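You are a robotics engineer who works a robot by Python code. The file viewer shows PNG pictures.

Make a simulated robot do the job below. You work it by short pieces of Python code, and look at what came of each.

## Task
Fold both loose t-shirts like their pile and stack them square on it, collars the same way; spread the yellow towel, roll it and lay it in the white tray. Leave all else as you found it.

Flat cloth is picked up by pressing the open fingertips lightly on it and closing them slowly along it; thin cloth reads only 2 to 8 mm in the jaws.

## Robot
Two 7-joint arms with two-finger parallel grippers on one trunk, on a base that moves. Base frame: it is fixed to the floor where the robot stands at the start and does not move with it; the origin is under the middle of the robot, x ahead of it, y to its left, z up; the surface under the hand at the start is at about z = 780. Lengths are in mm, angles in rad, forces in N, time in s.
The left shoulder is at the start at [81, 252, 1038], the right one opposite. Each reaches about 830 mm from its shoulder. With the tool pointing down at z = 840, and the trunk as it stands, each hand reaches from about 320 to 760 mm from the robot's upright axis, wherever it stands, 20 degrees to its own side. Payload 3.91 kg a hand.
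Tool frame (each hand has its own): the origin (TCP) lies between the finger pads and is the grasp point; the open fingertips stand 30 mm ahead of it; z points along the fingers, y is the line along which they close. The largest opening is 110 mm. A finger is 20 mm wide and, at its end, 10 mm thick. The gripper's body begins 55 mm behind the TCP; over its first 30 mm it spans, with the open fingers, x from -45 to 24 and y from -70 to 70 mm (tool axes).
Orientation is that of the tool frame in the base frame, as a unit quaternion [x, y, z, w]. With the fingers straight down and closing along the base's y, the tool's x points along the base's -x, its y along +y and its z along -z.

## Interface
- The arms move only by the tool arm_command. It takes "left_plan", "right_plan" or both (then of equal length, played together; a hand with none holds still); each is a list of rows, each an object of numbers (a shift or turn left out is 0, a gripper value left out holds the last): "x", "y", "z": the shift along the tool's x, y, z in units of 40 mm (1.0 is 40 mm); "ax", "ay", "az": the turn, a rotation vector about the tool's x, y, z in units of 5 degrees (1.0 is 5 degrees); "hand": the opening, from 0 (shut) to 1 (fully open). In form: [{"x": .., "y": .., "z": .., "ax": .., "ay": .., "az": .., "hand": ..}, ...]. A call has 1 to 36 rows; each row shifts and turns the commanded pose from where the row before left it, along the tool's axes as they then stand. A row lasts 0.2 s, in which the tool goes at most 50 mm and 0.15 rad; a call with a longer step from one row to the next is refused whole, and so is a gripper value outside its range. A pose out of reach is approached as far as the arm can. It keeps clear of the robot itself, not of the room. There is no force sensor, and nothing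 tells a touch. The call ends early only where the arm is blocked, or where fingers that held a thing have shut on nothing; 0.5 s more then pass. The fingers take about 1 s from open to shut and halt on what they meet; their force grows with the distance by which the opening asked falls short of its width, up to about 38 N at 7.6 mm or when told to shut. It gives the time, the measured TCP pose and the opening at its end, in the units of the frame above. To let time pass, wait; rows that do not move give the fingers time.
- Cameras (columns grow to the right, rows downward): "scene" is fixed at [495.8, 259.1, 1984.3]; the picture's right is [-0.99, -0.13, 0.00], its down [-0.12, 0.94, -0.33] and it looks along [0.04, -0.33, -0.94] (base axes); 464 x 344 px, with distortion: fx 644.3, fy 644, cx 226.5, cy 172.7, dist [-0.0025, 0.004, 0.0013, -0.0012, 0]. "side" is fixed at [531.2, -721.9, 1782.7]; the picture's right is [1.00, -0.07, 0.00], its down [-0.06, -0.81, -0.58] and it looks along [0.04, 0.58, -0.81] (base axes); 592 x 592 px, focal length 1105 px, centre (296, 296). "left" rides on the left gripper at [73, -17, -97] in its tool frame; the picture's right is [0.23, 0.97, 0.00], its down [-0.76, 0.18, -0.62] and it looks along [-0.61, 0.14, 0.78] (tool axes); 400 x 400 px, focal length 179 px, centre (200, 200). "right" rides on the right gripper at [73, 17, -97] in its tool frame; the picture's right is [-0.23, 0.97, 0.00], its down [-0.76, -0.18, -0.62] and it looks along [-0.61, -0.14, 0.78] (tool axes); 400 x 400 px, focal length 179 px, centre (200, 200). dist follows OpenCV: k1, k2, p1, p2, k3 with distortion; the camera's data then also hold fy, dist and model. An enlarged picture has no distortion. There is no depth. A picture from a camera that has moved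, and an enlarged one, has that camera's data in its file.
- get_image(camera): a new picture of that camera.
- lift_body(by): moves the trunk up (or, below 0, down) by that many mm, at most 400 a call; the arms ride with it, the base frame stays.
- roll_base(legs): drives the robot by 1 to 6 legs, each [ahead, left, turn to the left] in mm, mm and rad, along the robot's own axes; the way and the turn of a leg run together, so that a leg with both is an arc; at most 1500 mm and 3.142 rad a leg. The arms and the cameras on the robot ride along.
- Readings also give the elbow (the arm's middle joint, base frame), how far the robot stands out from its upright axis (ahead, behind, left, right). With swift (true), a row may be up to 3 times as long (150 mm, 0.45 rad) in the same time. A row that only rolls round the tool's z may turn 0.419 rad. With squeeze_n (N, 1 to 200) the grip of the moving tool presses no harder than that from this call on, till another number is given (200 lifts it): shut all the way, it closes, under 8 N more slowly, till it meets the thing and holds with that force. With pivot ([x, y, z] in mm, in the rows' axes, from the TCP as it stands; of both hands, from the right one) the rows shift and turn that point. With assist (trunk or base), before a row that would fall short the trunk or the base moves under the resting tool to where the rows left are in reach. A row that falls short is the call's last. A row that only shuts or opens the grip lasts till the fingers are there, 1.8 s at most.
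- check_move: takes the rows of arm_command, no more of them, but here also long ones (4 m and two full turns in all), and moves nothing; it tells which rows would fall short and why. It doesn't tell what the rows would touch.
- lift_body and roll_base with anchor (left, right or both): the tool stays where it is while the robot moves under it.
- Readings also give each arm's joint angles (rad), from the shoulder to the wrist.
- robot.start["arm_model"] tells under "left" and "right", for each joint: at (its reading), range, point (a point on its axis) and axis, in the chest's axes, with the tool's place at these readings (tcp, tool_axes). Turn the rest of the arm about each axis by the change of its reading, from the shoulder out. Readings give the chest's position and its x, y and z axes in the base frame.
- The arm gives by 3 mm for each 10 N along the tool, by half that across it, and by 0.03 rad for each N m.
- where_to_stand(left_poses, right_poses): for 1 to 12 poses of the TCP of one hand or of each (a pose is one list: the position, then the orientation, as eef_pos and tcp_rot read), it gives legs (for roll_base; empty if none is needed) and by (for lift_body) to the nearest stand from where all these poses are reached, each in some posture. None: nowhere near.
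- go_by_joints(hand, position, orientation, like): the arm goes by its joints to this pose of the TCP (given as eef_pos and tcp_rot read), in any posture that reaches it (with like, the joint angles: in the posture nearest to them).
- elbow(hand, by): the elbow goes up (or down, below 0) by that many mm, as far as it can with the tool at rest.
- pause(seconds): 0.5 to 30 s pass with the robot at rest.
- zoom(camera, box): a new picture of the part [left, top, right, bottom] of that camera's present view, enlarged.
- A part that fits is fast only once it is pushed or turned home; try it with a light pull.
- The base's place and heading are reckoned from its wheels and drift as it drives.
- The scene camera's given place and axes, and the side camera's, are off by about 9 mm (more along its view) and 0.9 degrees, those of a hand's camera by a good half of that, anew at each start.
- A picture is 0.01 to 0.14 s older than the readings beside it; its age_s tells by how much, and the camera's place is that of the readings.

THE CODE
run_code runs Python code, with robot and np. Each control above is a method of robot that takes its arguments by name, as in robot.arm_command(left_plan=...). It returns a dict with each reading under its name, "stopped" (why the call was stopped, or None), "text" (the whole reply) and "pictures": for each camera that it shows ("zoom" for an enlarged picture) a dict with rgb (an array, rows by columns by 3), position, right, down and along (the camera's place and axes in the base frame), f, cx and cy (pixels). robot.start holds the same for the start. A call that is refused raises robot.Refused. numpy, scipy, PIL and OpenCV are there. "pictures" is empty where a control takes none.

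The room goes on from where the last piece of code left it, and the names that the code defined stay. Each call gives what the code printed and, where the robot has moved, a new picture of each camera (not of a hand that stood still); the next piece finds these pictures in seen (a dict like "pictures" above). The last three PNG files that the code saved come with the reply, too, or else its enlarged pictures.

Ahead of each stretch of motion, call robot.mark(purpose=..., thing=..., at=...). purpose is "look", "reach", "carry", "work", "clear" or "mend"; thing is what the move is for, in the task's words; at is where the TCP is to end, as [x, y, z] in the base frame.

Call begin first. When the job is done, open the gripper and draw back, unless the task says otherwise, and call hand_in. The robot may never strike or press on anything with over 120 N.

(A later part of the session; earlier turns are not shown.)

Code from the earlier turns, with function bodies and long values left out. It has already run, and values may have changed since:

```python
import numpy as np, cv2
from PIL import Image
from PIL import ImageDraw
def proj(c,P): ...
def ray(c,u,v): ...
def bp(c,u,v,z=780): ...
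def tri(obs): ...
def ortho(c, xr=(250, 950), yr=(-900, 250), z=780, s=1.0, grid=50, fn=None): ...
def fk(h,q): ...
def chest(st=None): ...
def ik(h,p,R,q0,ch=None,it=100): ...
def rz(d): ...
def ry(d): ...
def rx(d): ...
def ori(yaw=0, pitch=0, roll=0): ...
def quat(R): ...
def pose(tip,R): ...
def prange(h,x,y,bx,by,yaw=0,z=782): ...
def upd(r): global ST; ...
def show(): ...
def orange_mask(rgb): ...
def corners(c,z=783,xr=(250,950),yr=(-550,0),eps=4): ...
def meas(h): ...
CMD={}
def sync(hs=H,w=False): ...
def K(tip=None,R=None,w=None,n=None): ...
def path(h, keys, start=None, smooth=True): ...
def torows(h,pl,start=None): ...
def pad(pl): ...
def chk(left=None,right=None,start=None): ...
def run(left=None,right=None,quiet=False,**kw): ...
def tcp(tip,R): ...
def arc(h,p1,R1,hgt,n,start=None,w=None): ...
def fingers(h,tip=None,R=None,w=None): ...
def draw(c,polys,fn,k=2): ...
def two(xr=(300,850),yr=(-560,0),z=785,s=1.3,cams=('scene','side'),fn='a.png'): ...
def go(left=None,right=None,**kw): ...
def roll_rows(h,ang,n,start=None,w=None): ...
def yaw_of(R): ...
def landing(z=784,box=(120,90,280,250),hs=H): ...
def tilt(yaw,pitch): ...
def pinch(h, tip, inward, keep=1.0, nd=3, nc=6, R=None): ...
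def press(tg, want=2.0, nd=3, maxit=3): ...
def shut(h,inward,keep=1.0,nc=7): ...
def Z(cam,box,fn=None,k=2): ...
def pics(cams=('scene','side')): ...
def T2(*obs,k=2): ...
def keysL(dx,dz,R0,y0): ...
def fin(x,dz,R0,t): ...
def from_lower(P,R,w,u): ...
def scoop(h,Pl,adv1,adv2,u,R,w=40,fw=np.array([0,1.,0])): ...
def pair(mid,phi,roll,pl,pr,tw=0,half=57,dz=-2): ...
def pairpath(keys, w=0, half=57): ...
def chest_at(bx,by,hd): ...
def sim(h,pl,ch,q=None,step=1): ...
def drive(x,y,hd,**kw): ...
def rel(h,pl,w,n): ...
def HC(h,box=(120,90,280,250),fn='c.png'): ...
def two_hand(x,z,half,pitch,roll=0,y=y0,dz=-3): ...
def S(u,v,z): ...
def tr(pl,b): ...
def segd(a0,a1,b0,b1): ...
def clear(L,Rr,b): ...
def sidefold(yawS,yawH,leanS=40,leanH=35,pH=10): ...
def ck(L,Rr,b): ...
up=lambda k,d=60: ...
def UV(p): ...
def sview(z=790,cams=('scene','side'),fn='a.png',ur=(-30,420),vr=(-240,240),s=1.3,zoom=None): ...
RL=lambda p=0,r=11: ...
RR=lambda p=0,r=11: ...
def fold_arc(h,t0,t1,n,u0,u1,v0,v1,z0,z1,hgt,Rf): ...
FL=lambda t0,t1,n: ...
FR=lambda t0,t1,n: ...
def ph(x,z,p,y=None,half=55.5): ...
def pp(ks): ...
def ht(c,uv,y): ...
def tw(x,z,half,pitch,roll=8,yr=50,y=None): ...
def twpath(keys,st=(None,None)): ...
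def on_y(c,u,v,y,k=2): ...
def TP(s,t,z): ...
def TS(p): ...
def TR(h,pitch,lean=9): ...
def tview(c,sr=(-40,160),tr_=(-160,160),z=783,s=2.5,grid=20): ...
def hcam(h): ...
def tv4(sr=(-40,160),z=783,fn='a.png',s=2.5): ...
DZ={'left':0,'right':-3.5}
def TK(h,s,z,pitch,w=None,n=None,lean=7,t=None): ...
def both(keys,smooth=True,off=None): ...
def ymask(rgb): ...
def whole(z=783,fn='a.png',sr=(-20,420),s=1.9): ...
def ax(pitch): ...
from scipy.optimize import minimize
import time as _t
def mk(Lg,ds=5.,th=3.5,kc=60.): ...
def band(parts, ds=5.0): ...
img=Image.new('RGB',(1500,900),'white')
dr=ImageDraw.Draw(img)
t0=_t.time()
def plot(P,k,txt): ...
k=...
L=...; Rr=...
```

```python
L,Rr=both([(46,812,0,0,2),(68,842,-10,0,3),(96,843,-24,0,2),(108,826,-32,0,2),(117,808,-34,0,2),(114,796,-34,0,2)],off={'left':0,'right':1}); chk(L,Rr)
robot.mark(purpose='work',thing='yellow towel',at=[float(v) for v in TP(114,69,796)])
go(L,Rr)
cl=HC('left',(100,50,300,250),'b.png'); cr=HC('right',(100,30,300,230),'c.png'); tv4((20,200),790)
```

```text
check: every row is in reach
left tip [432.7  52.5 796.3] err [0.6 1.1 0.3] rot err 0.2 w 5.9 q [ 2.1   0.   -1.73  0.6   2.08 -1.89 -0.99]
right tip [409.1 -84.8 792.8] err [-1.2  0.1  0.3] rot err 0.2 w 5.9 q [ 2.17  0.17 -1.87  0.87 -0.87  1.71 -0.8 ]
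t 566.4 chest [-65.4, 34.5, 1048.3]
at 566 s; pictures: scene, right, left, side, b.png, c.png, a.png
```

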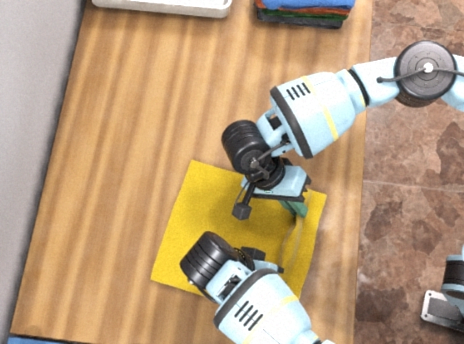

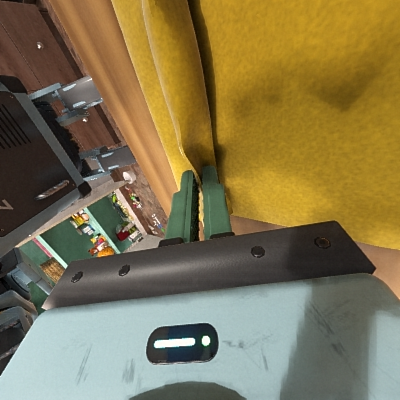

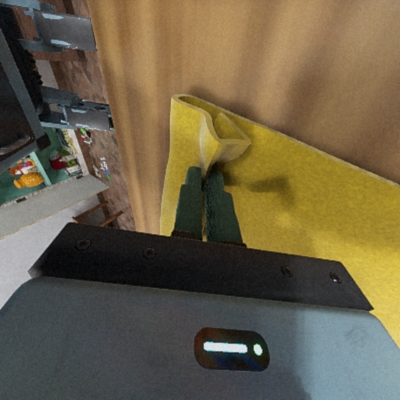

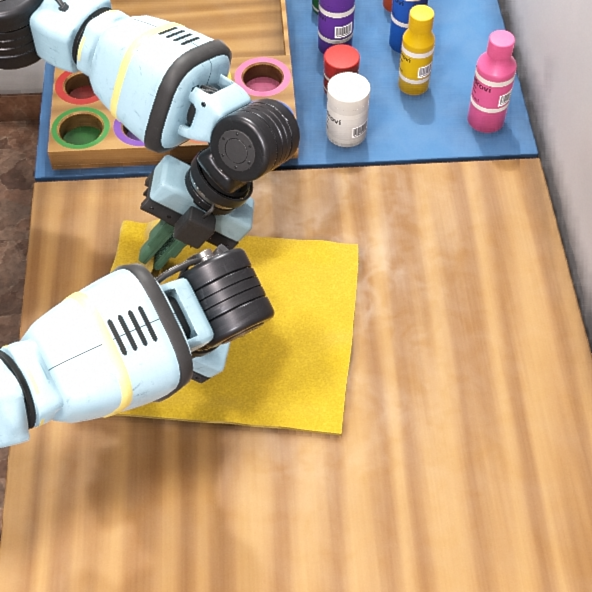

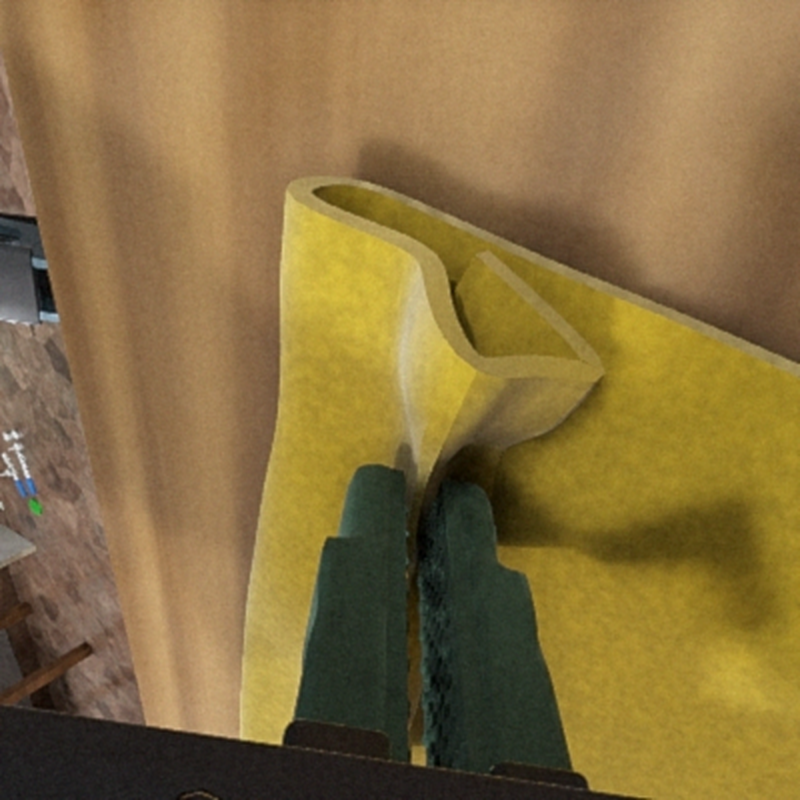

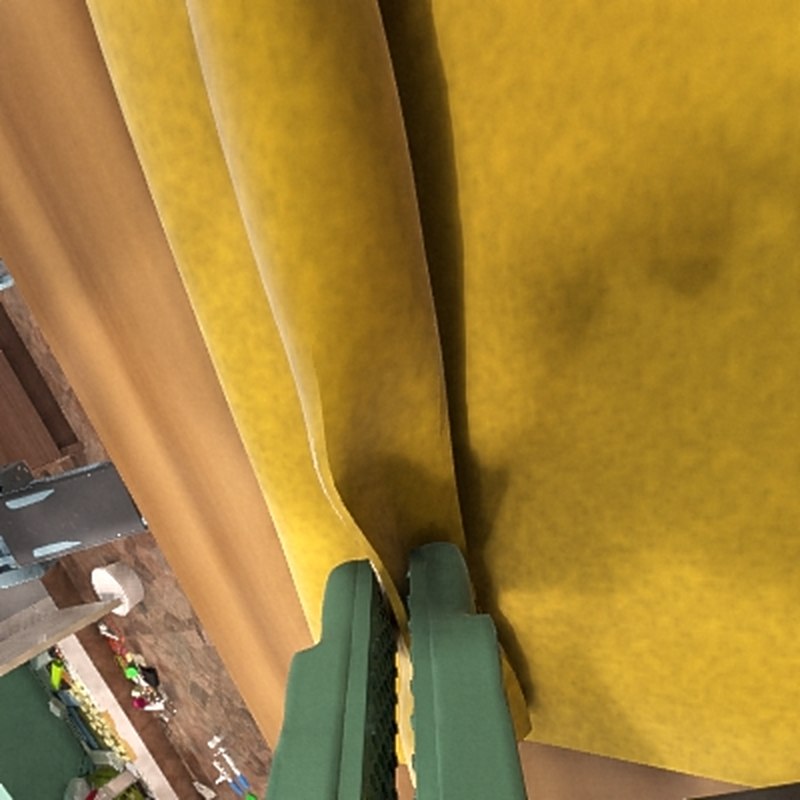

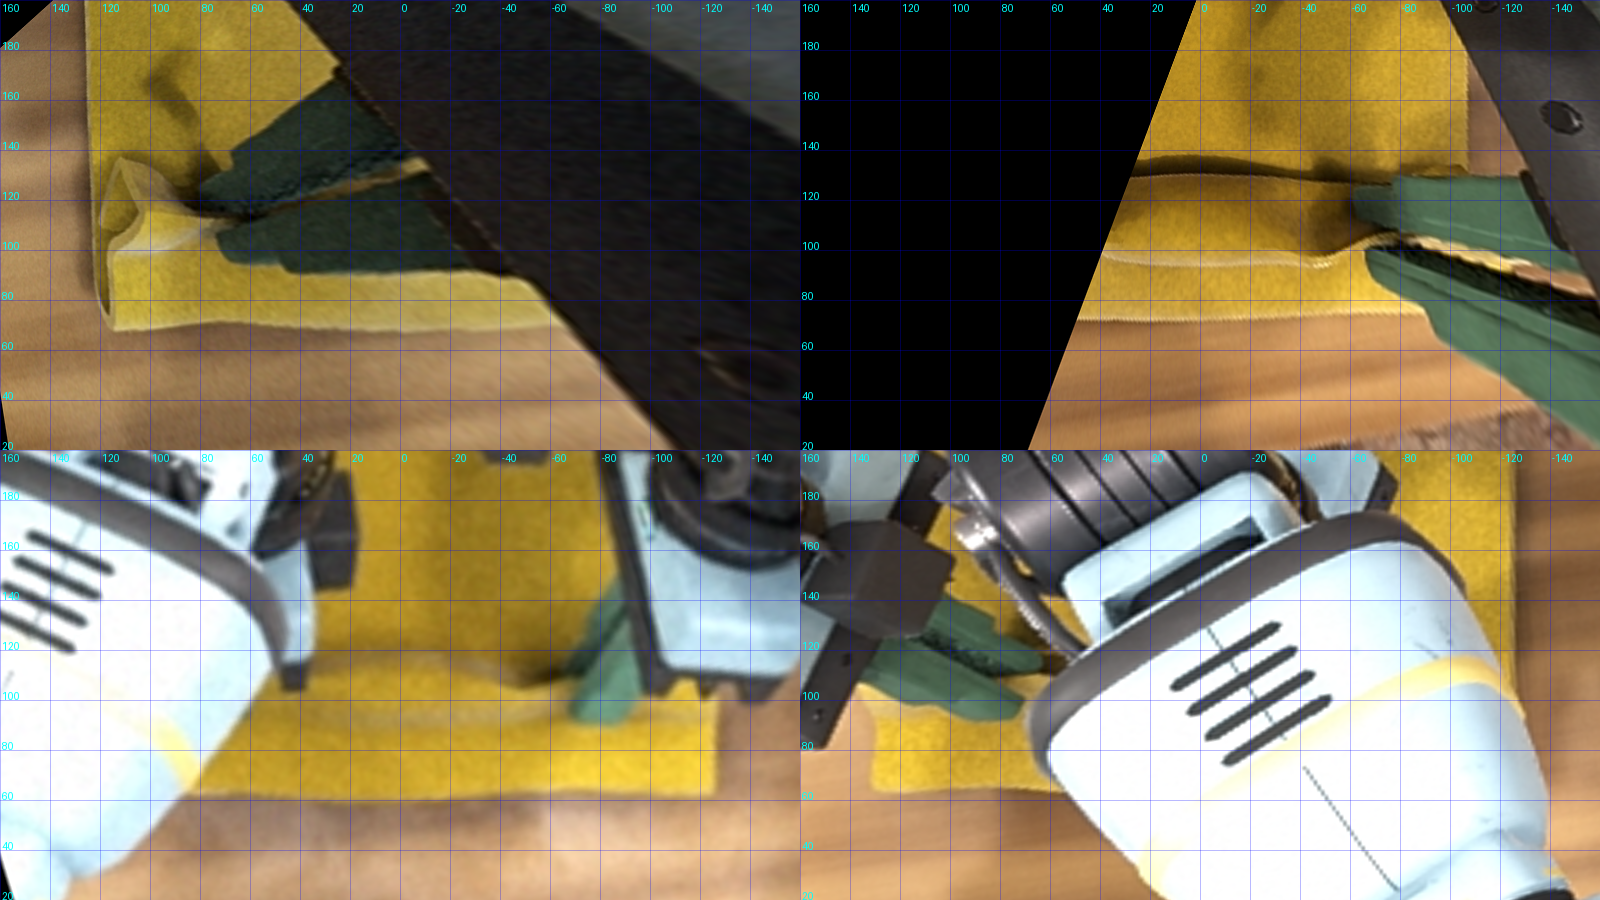

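```python
L,Rr=both([(104,816,-32,0,2),(88,838,-28,0,2),(88,828,-30,0,2)],off={'left':0,'right':1})
robot.mark(purpose='mend',thing='yellow towel',at=[float(v) for v in TP(88,69,828)])
go(L,Rr)
cl=HC('left',(100,50,300,250),'b.png'); cr=HC('right',(100,30,300,230),'c.png'); Z('side',(60,170,220,330),'a.png');
```

```text
left tip [406.6  56.8 828.2] err [0.1 1.1 0.2] rot err 0.2 w 5.9 q [ 2.19  0.19 -1.72  1.01  2.12 -1.77 -0.78]
right tip [384.  -81.2 824.5] err [-0.7 -0.6  0. ] rot err 0.3 w 5.9 q [ 2.28  0.28 -1.88  1.17 -0.86  1.6  -0.66]
t 568.0 chest [-66.1, 34.7, 1049.5]
at 568 s; pictures: scene, right, left, side, b.png, c.png, a.png
```

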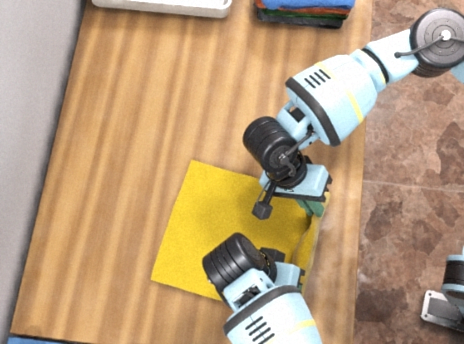

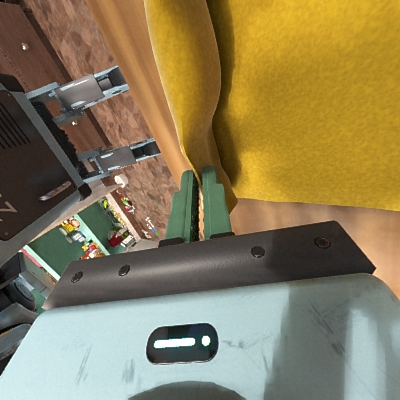

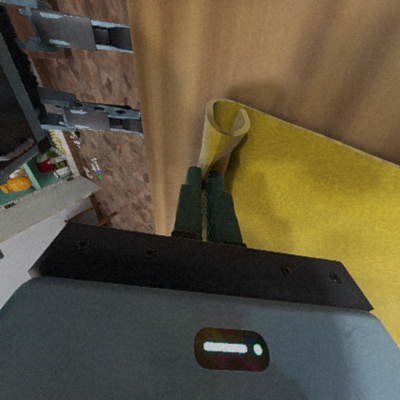

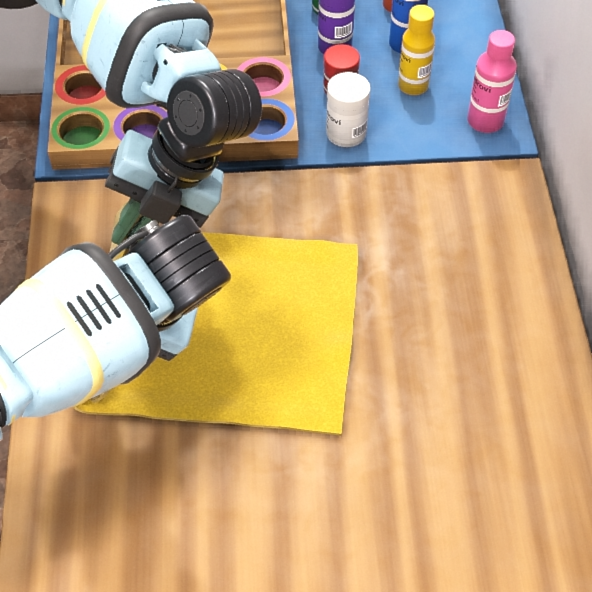

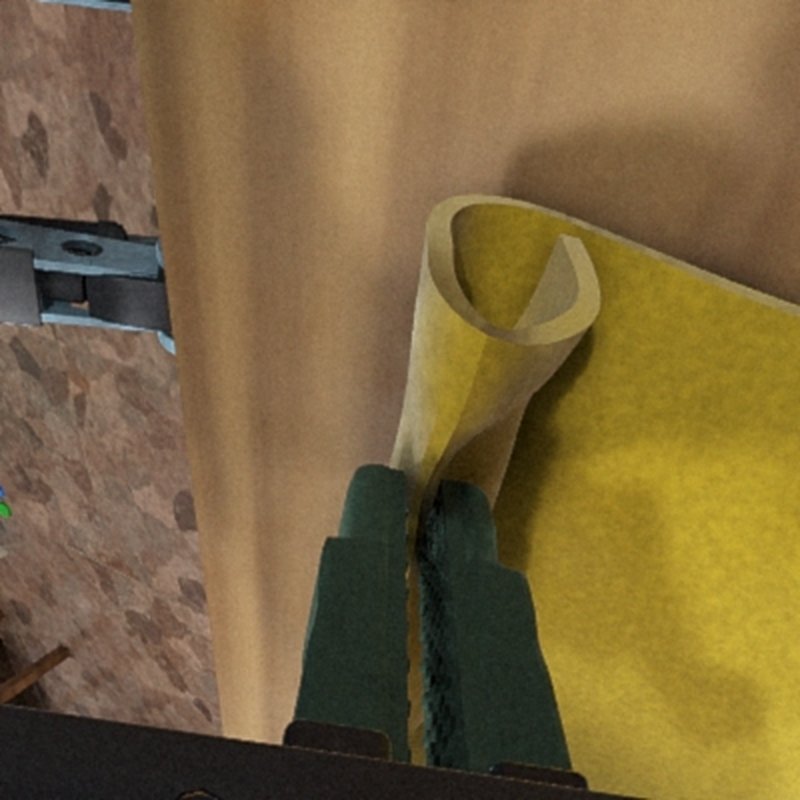

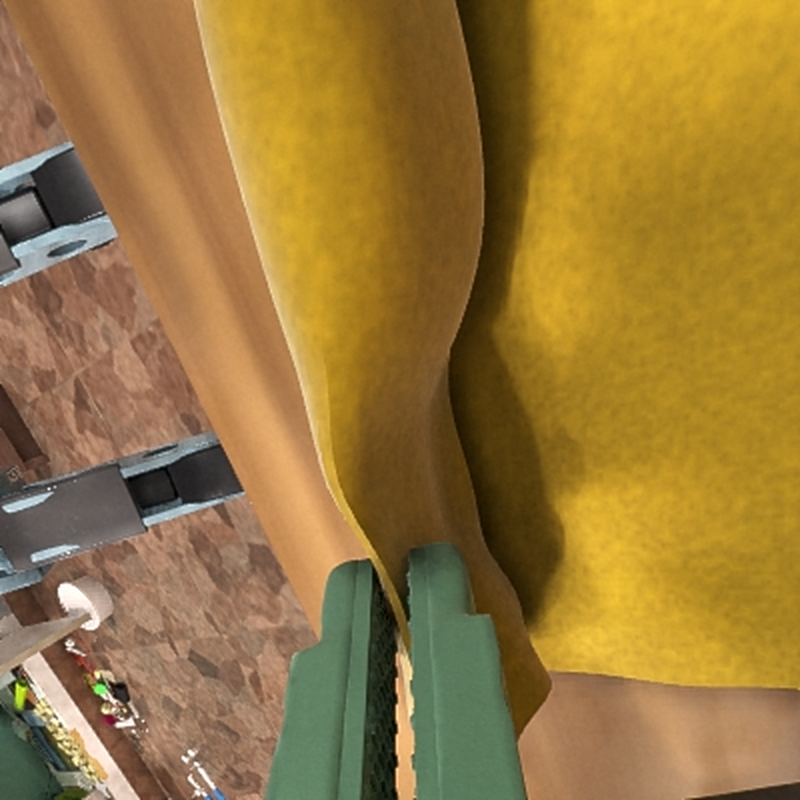

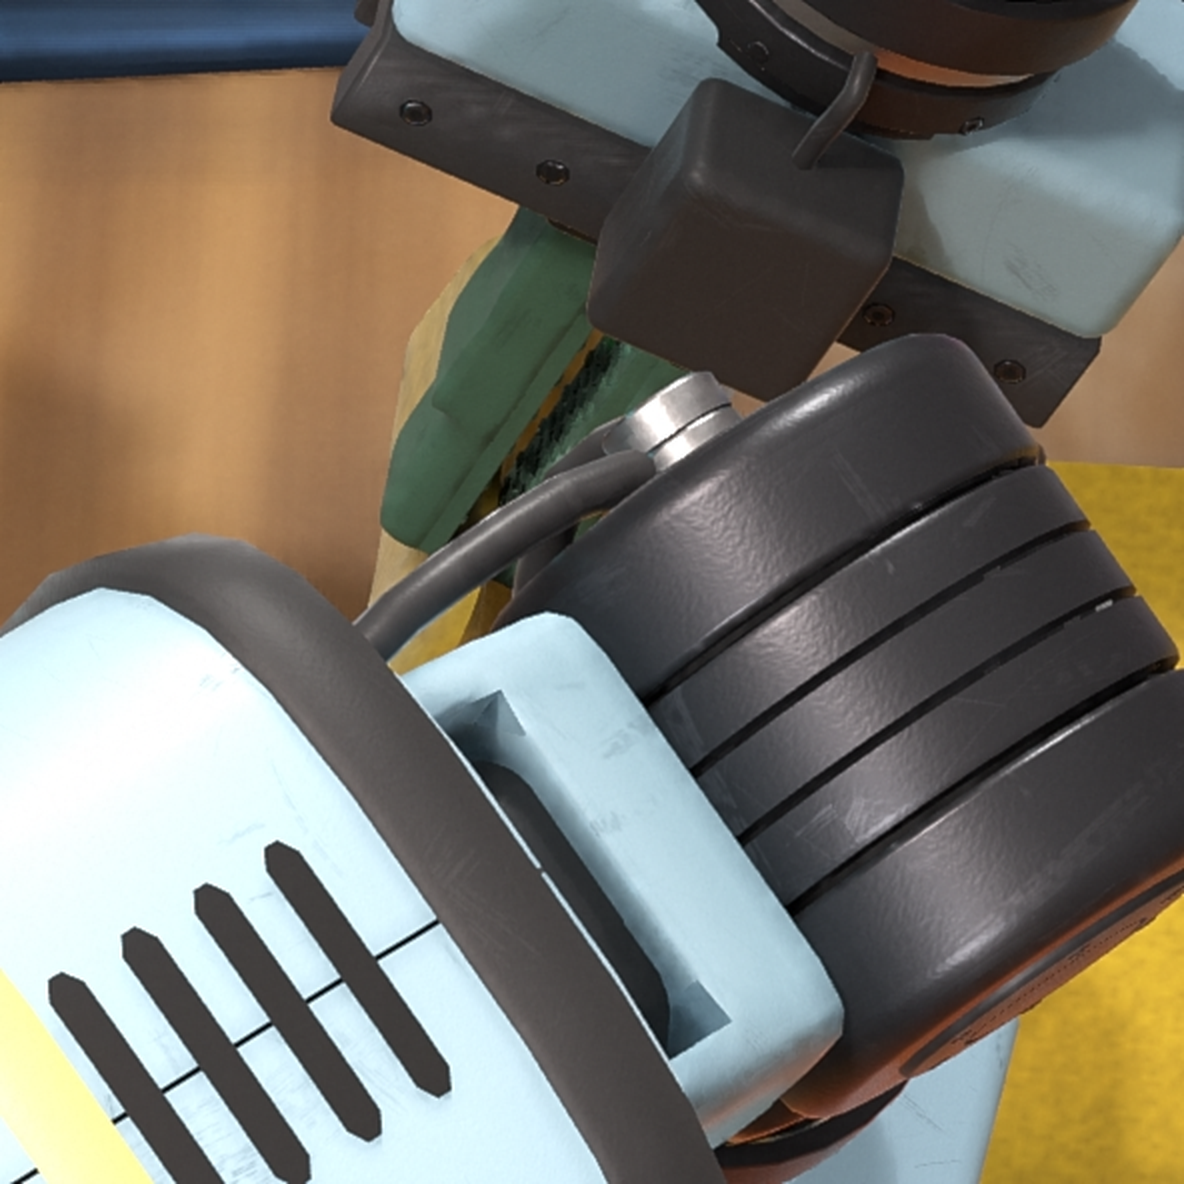

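```python
L,Rr=both([(106,823,-30,0,2),(124,812,-28,0,2),(136,799,-26,0,2)],off={'left':0,'right':1}); chk(L,Rr)
robot.mark(purpose='work',thing='yellow towel',at=[float(v) for v in TP(136,69,799)])
go(L,Rr)
cl=HC('left',(100,50,300,250),'b.png'); cr=HC('right',(100,30,300,230),'c.png'); tv4((20,200),790)
```

```text
check: every row is in reach
left tip [453.9  48.8 799.1] err [0.1 1.  0.1] rot err 0.2 w 5.9 q [ 2.14  0.04 -1.72  0.69  2.02 -1.77 -0.97]
right tip [431.2 -89.  795.5] err [-0.8 -0.5 -0. ] rot err 0.2 w 5.9 q [ 2.22  0.18 -1.89  0.91 -0.93  1.61 -0.8 ]
t 569.6 chest [-65.8, 34.6, 1049.5]
at 570 s; pictures: scene, right, left, side, b.png, c.png, a.png
```

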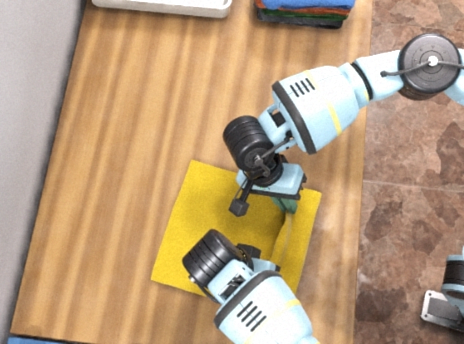

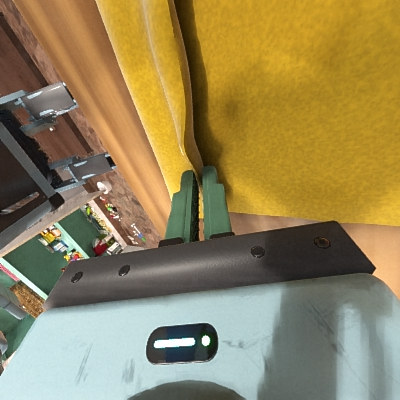

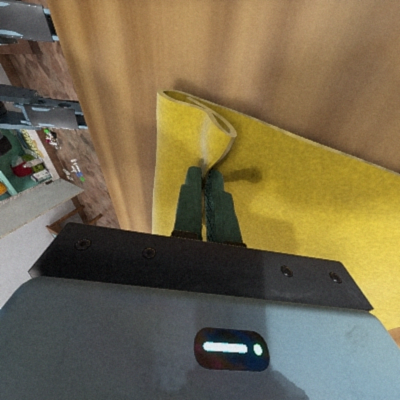

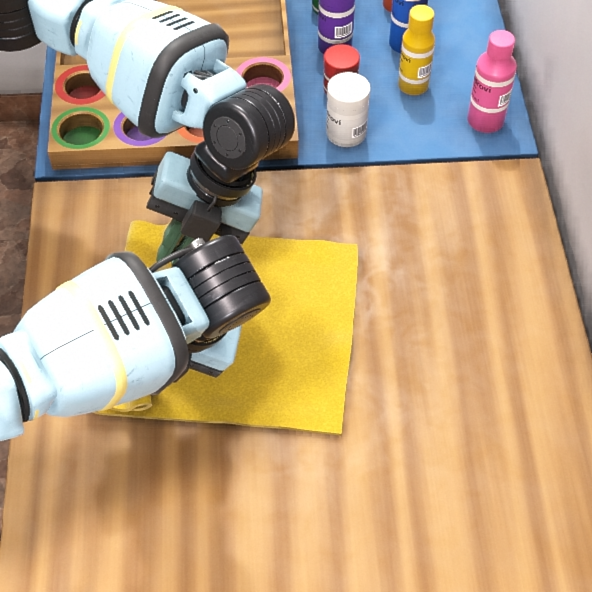

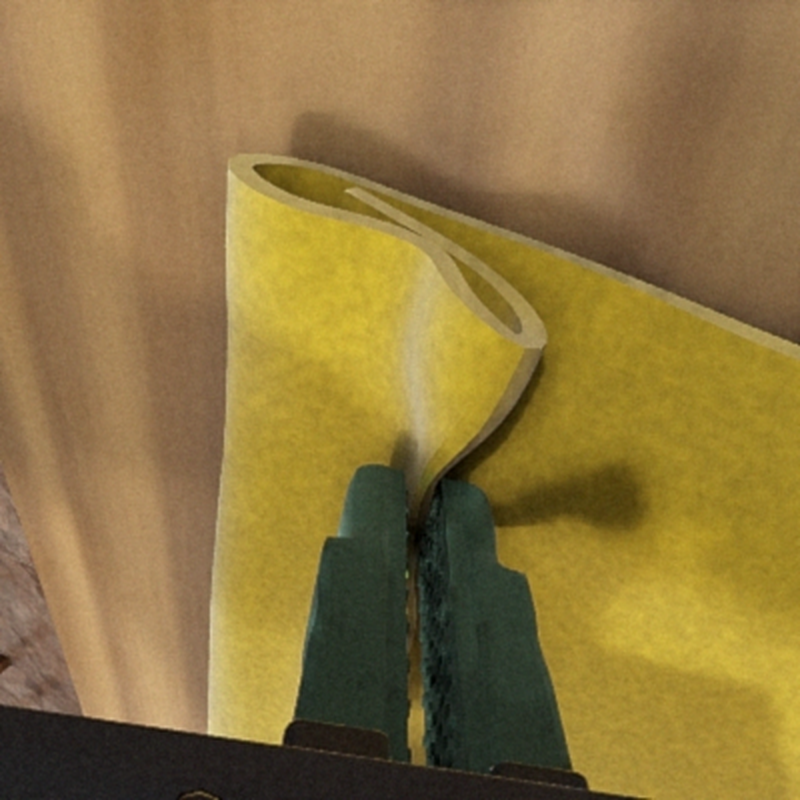

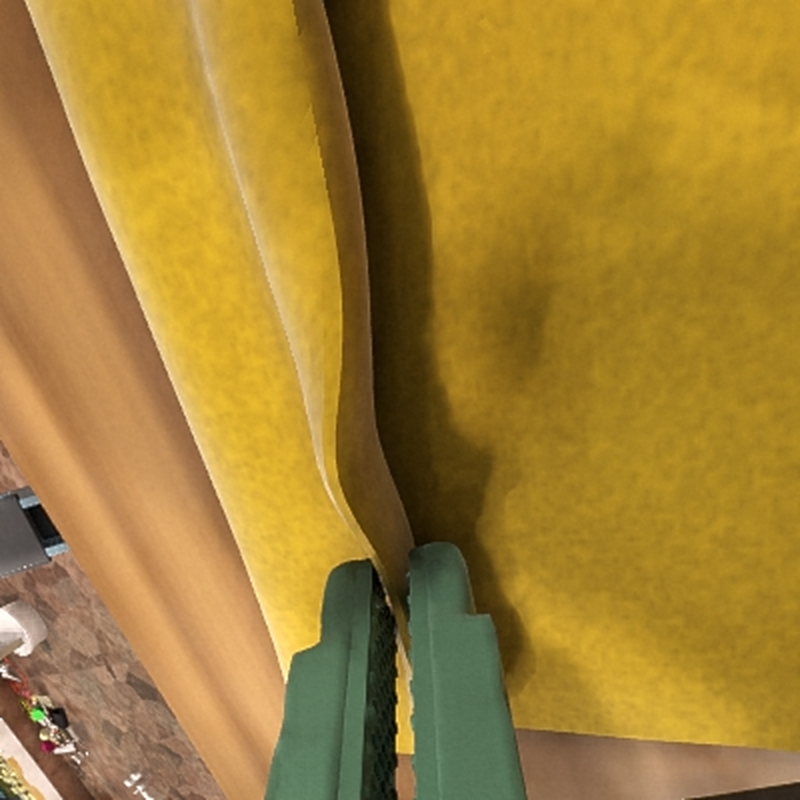

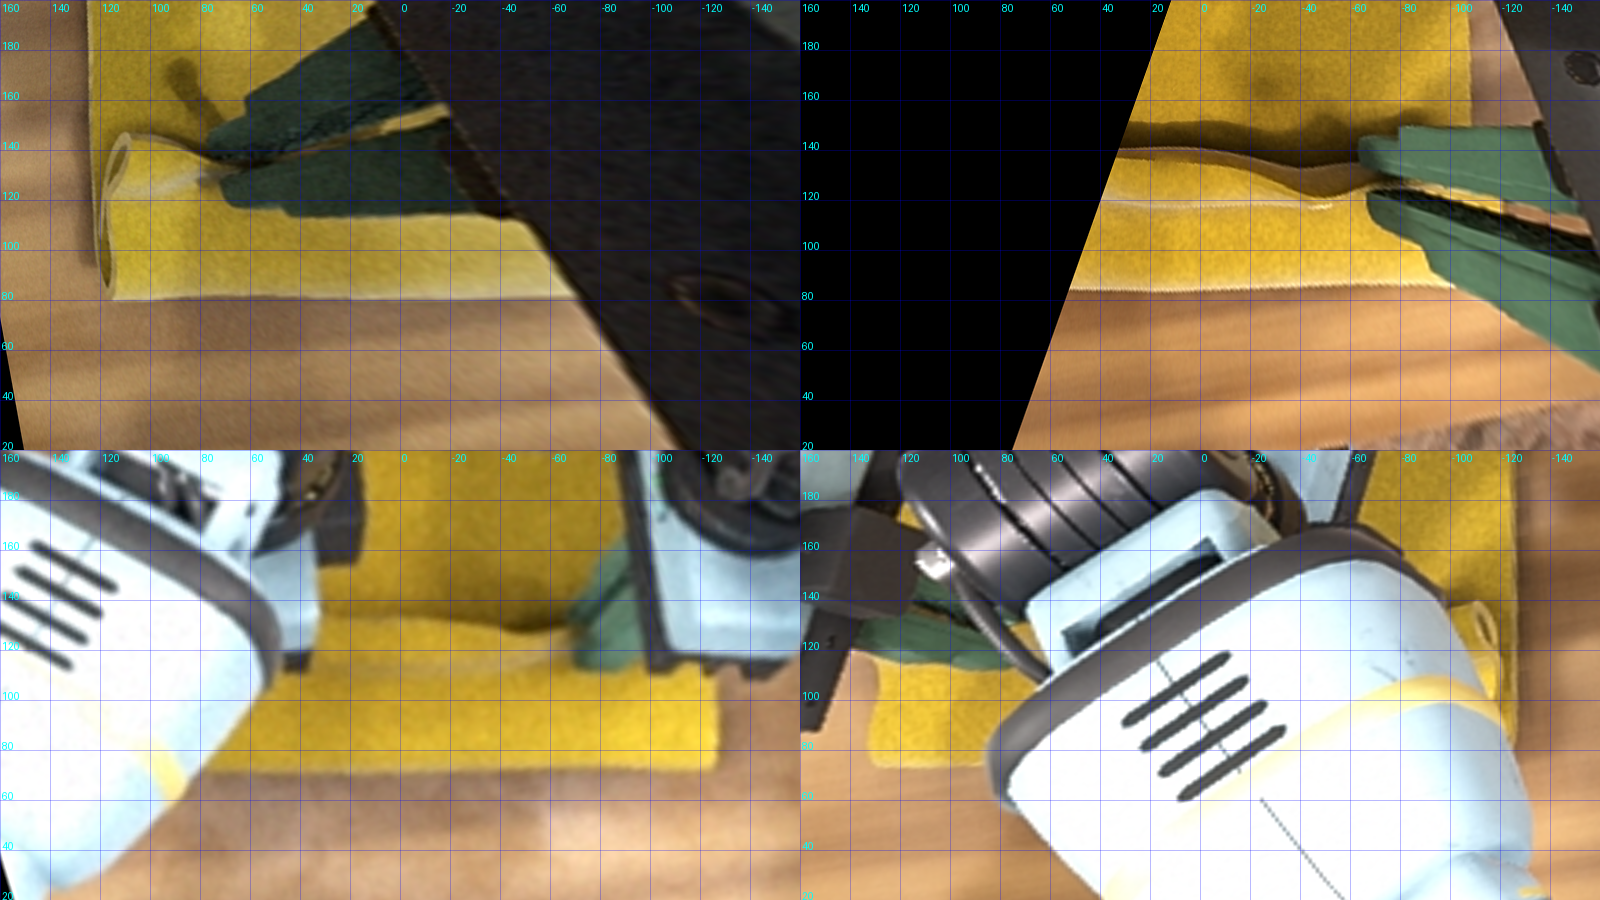

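```python
L,Rr=both([(128,796,-29,0,2),(117,795.5,-33,0,2)],off={'left':0,'right':0}); chk(L,Rr)
robot.mark(purpose='work',thing='yellow towel',at=[float(v) for v in TP(117,69,796)])
go(L,Rr)
cl=HC('left',(100,50,300,250),'b.png'); tv4((20,200),790)
```

```text
check: every row is in reach
left tip [435.7  52.3 796.1] err [0.6 1.4 0.6] rot err 0.3 w 5.9 q [ 2.12  0.   -1.78  0.6   2.11 -1.86 -0.99]
right tip [411.6 -84.9 792.4] err [-0.7  0.3  0.4] rot err 0.3 w 5.9 q [ 2.18  0.17 -1.88  0.87 -0.87  1.7  -0.8 ]
t 571.0 chest [-66.0, 34.6, 1049.8]
at 571 s; pictures: scene, right, left, side, b.png, a.png
```

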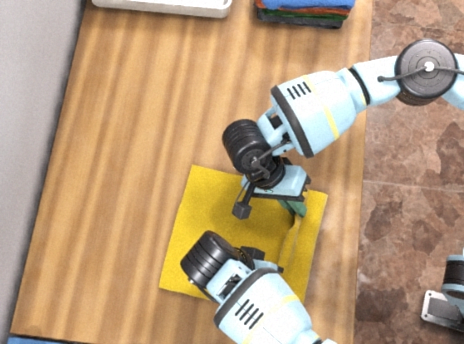

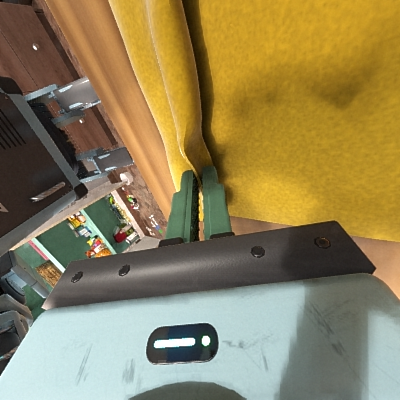

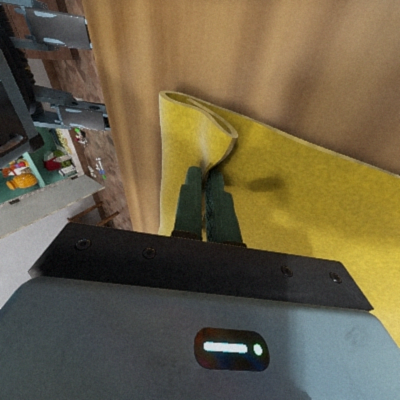

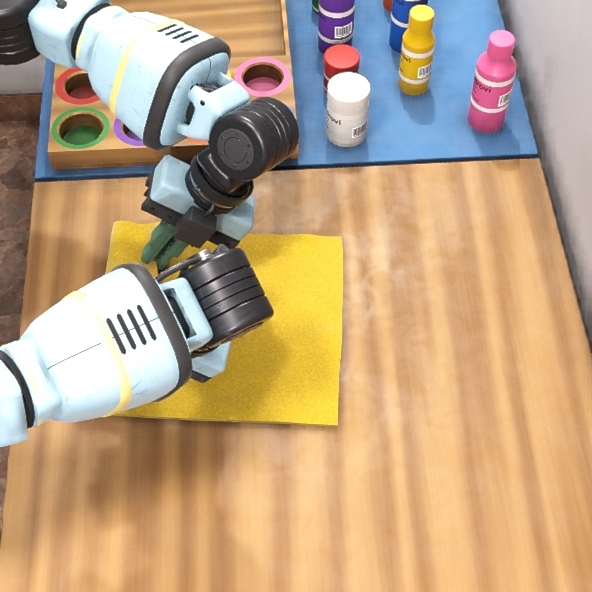

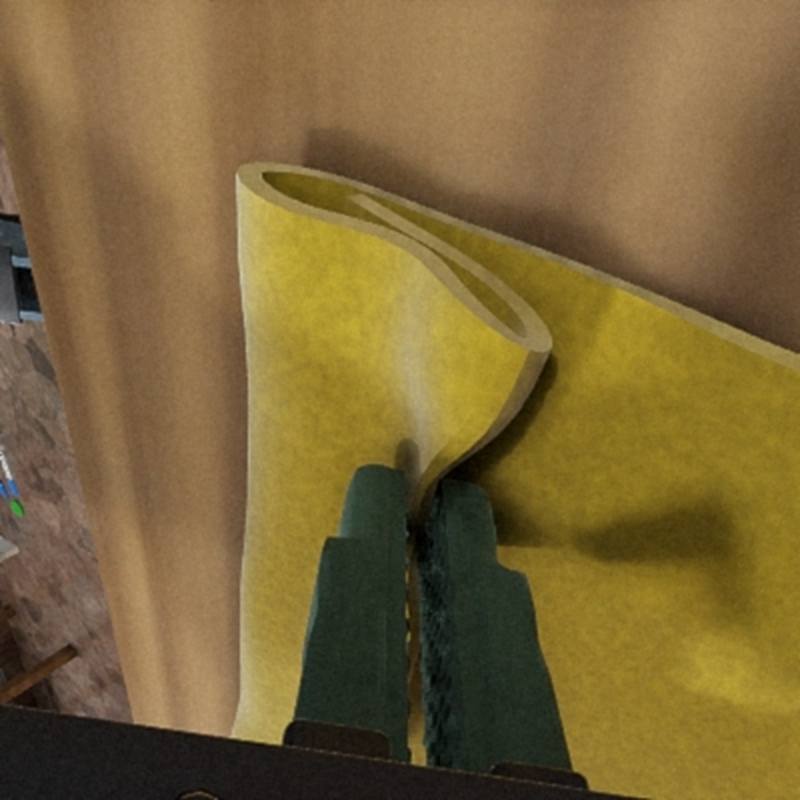

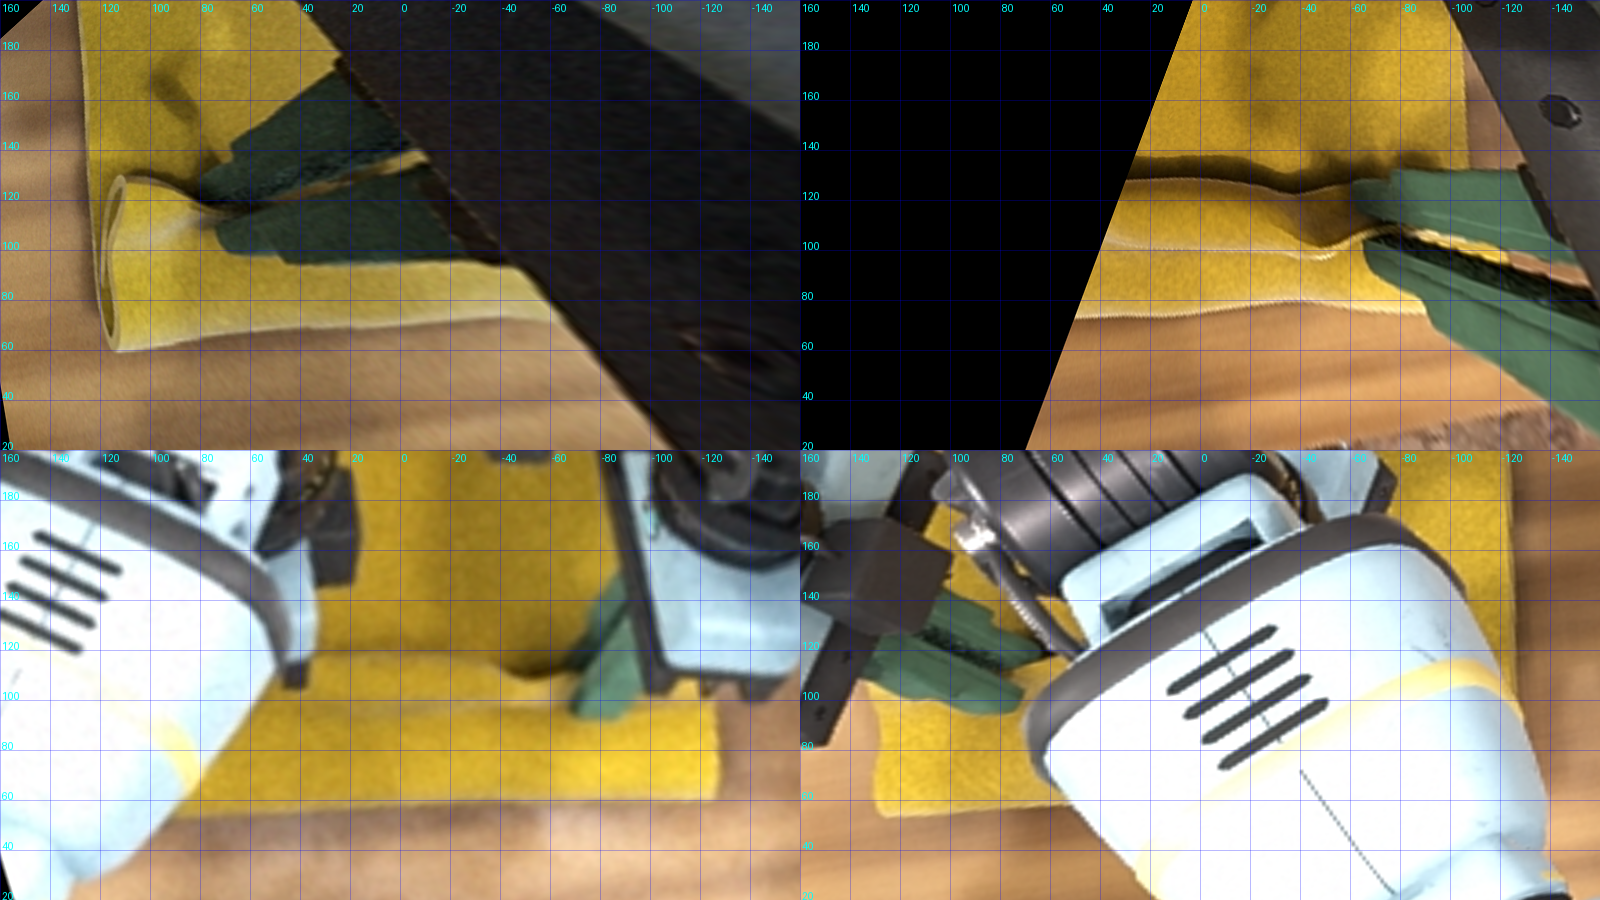

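```python
L=path('left',[TK('left',116,803,-34,0,n=1),TK('left',95,802,-38,0,n=3)]); Rr=path('right',[TK('right',116,802,-34,0,n=1),TK('right',107,801,-38,0,n=3)])
robot.mark(purpose='work',thing='yellow towel',at=[float(v) for v in TP(95,69,802)])
go(L,Rr)
cl=HC('left',(100,50,300,250),'b.png'); tv4((20,200),790); whole(fn='c.png',sr=(0,360))
```

```text
left tip [413.8  55.5 802.4] err [0.4 1.  0.4] rot err 0.0 w 5.9 q [ 2.11  0.04 -1.74  0.68  2.14 -1.91 -0.92]
right tip [401.5 -83.3 797.6] err [-0.9  0.3  0.1] rot err 0.2 w 5.9 q [ 2.15  0.15 -1.87  0.82 -0.83  1.77 -0.8 ]
t 572.3 chest [-66.0, 34.7, 1049.8]
at 572 s; pictures: scene, right, left, side, b.png, a.png, c.png
```

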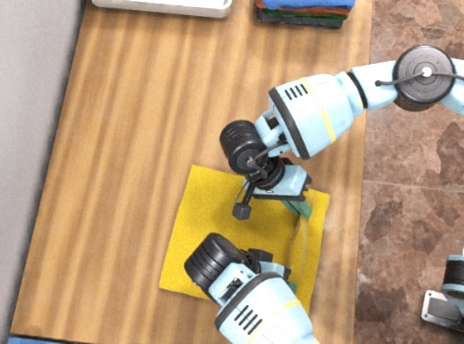

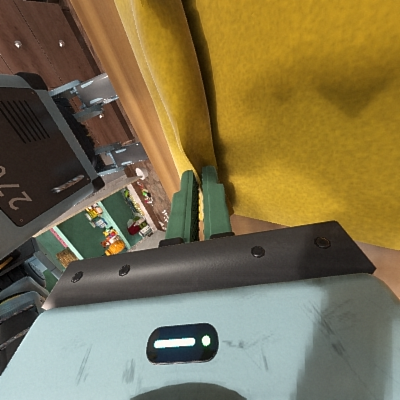

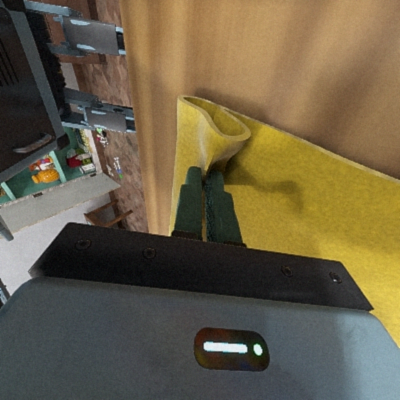

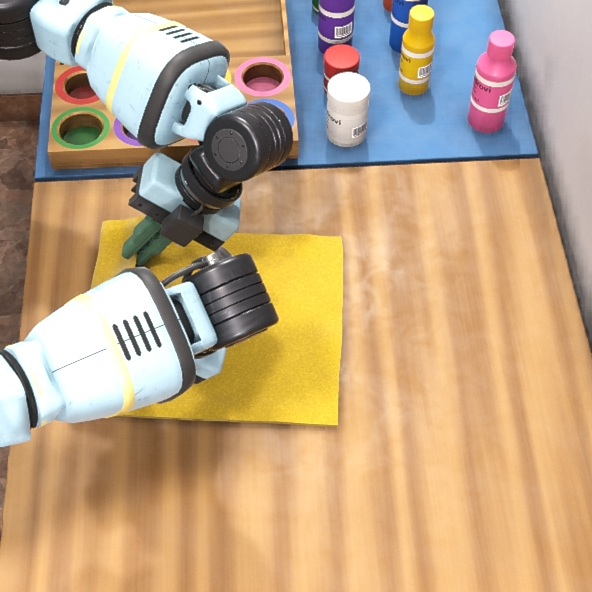

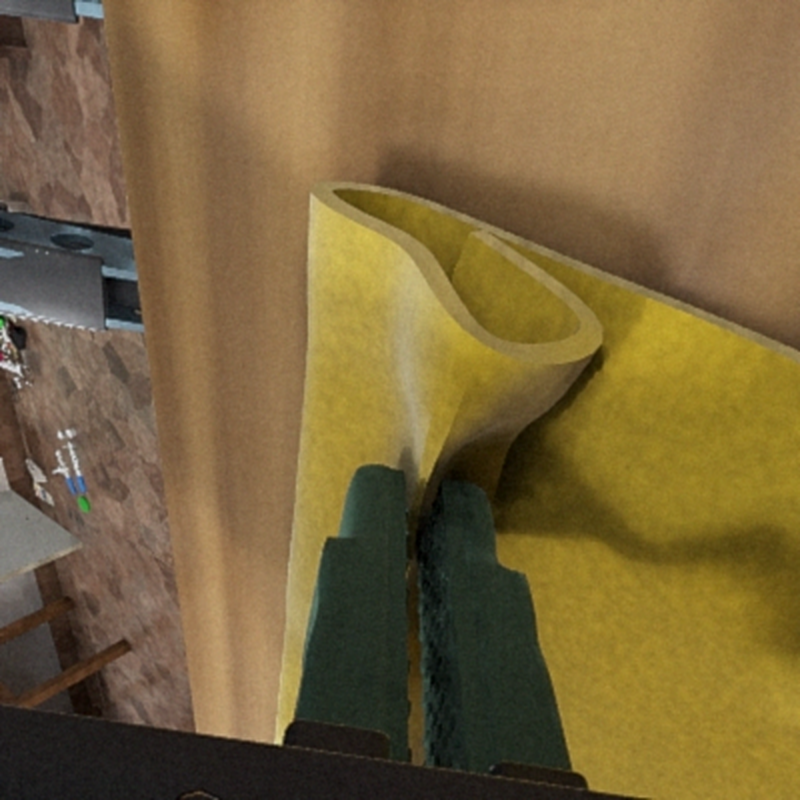

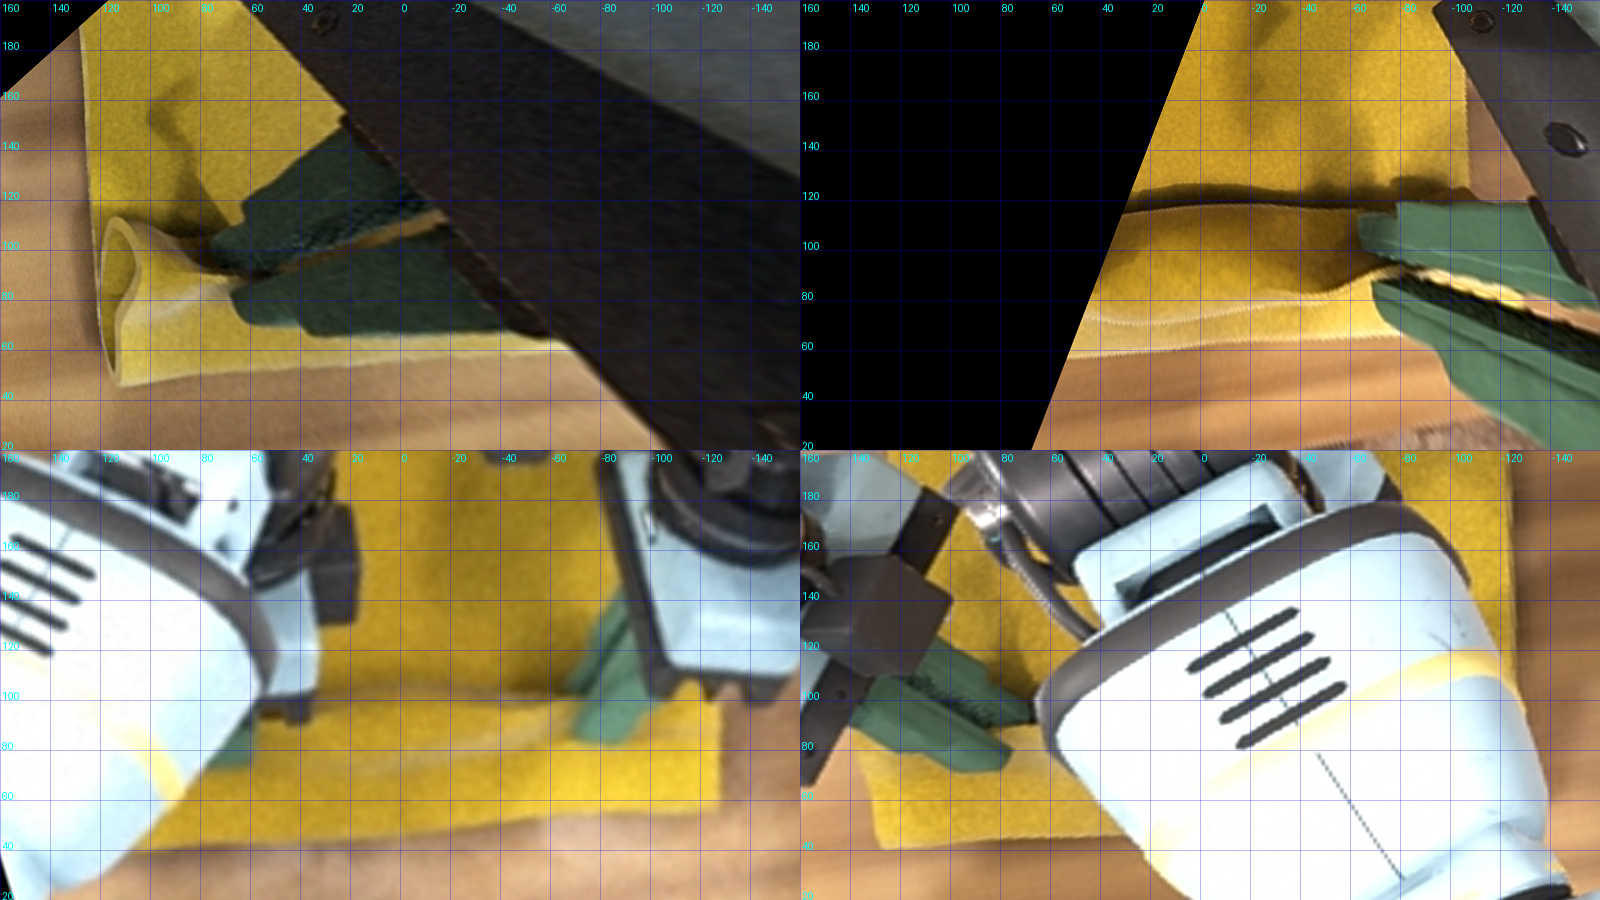

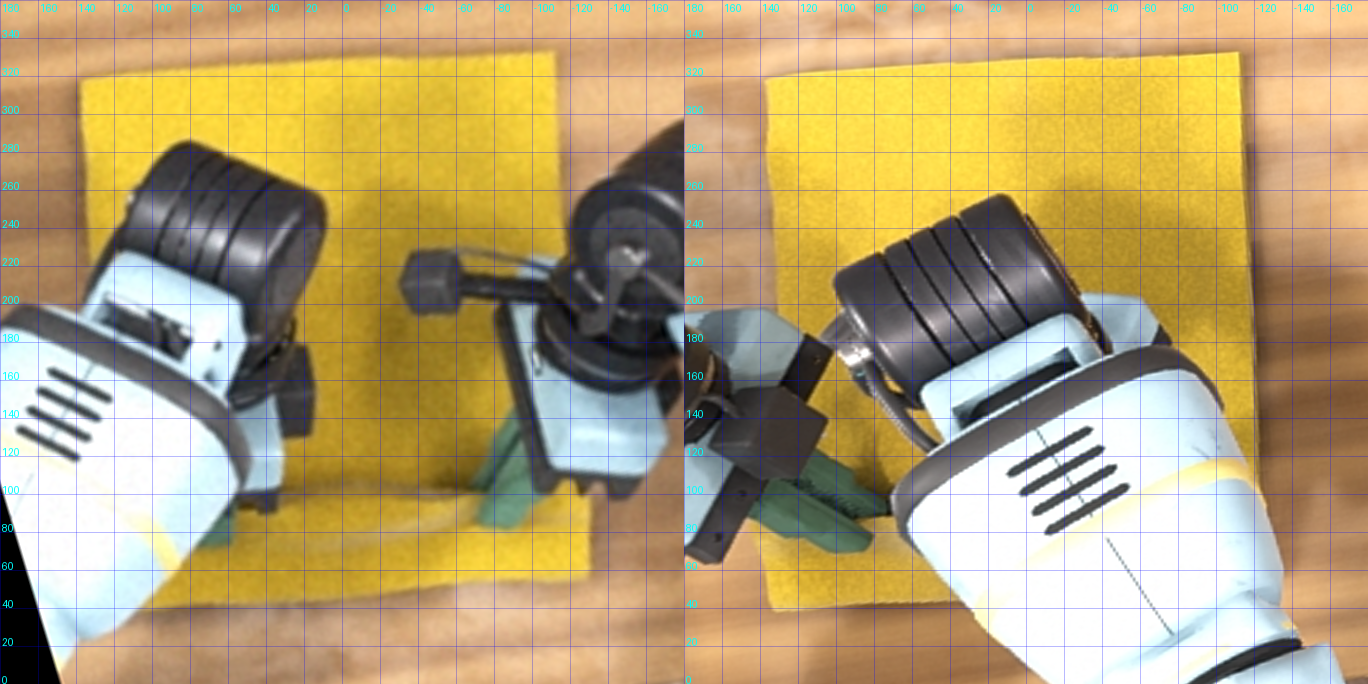

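```python
P0=TP(80,2,0); FT=-6.5; OT=P0-rz(FT)@np.array([80.,0,0]); FW=rz(FT)@[1,0,0]
print(TS(CMD['left'][0]),TS(CMD['right'][0]))
L,Rr=both([(114,804,-33,0,2),(126,798,-29,0,2),(126,798,-29,7,1),(119,802,-29,24,3),(132,816,-24,30,2),(120,832,-12,38,2),(86,826,3,44,3)],smooth=False,off={'left':0,'right':3})
chk(L,Rr)
robot.mark(purpose='work',thing='yellow towel',at=[float(v) for v in TP(126,69,798)])
go(L,Rr)
cl=HC('left',(100,50,300,250),'b.png'); Z('side',(20,200,280,460),'c.png'); tv4((20,200),792)
```

```text
[ 98.5  66.1 802. ] [103.2 -72.3 797.5]
check: every row is in reach
left tip [402.   59.6 826.7] err [0.7 0.8 0.7] rot err 0.3 w 44.8 q [ 2.37  0.45 -1.82  1.72  1.73 -1.25 -0.36]
right tip [387.6 -78.3 822.7] err [-1.   0.4  0.2] rot err 0.4 w 45.1 q [ 2.49  0.43 -2.    1.74 -1.32  1.12 -0.33]
t 575.9 chest [-65.7, 34.5, 1049.0]
at 576 s; pictures: scene, right, left, side, b.png, c.png, a.png
```

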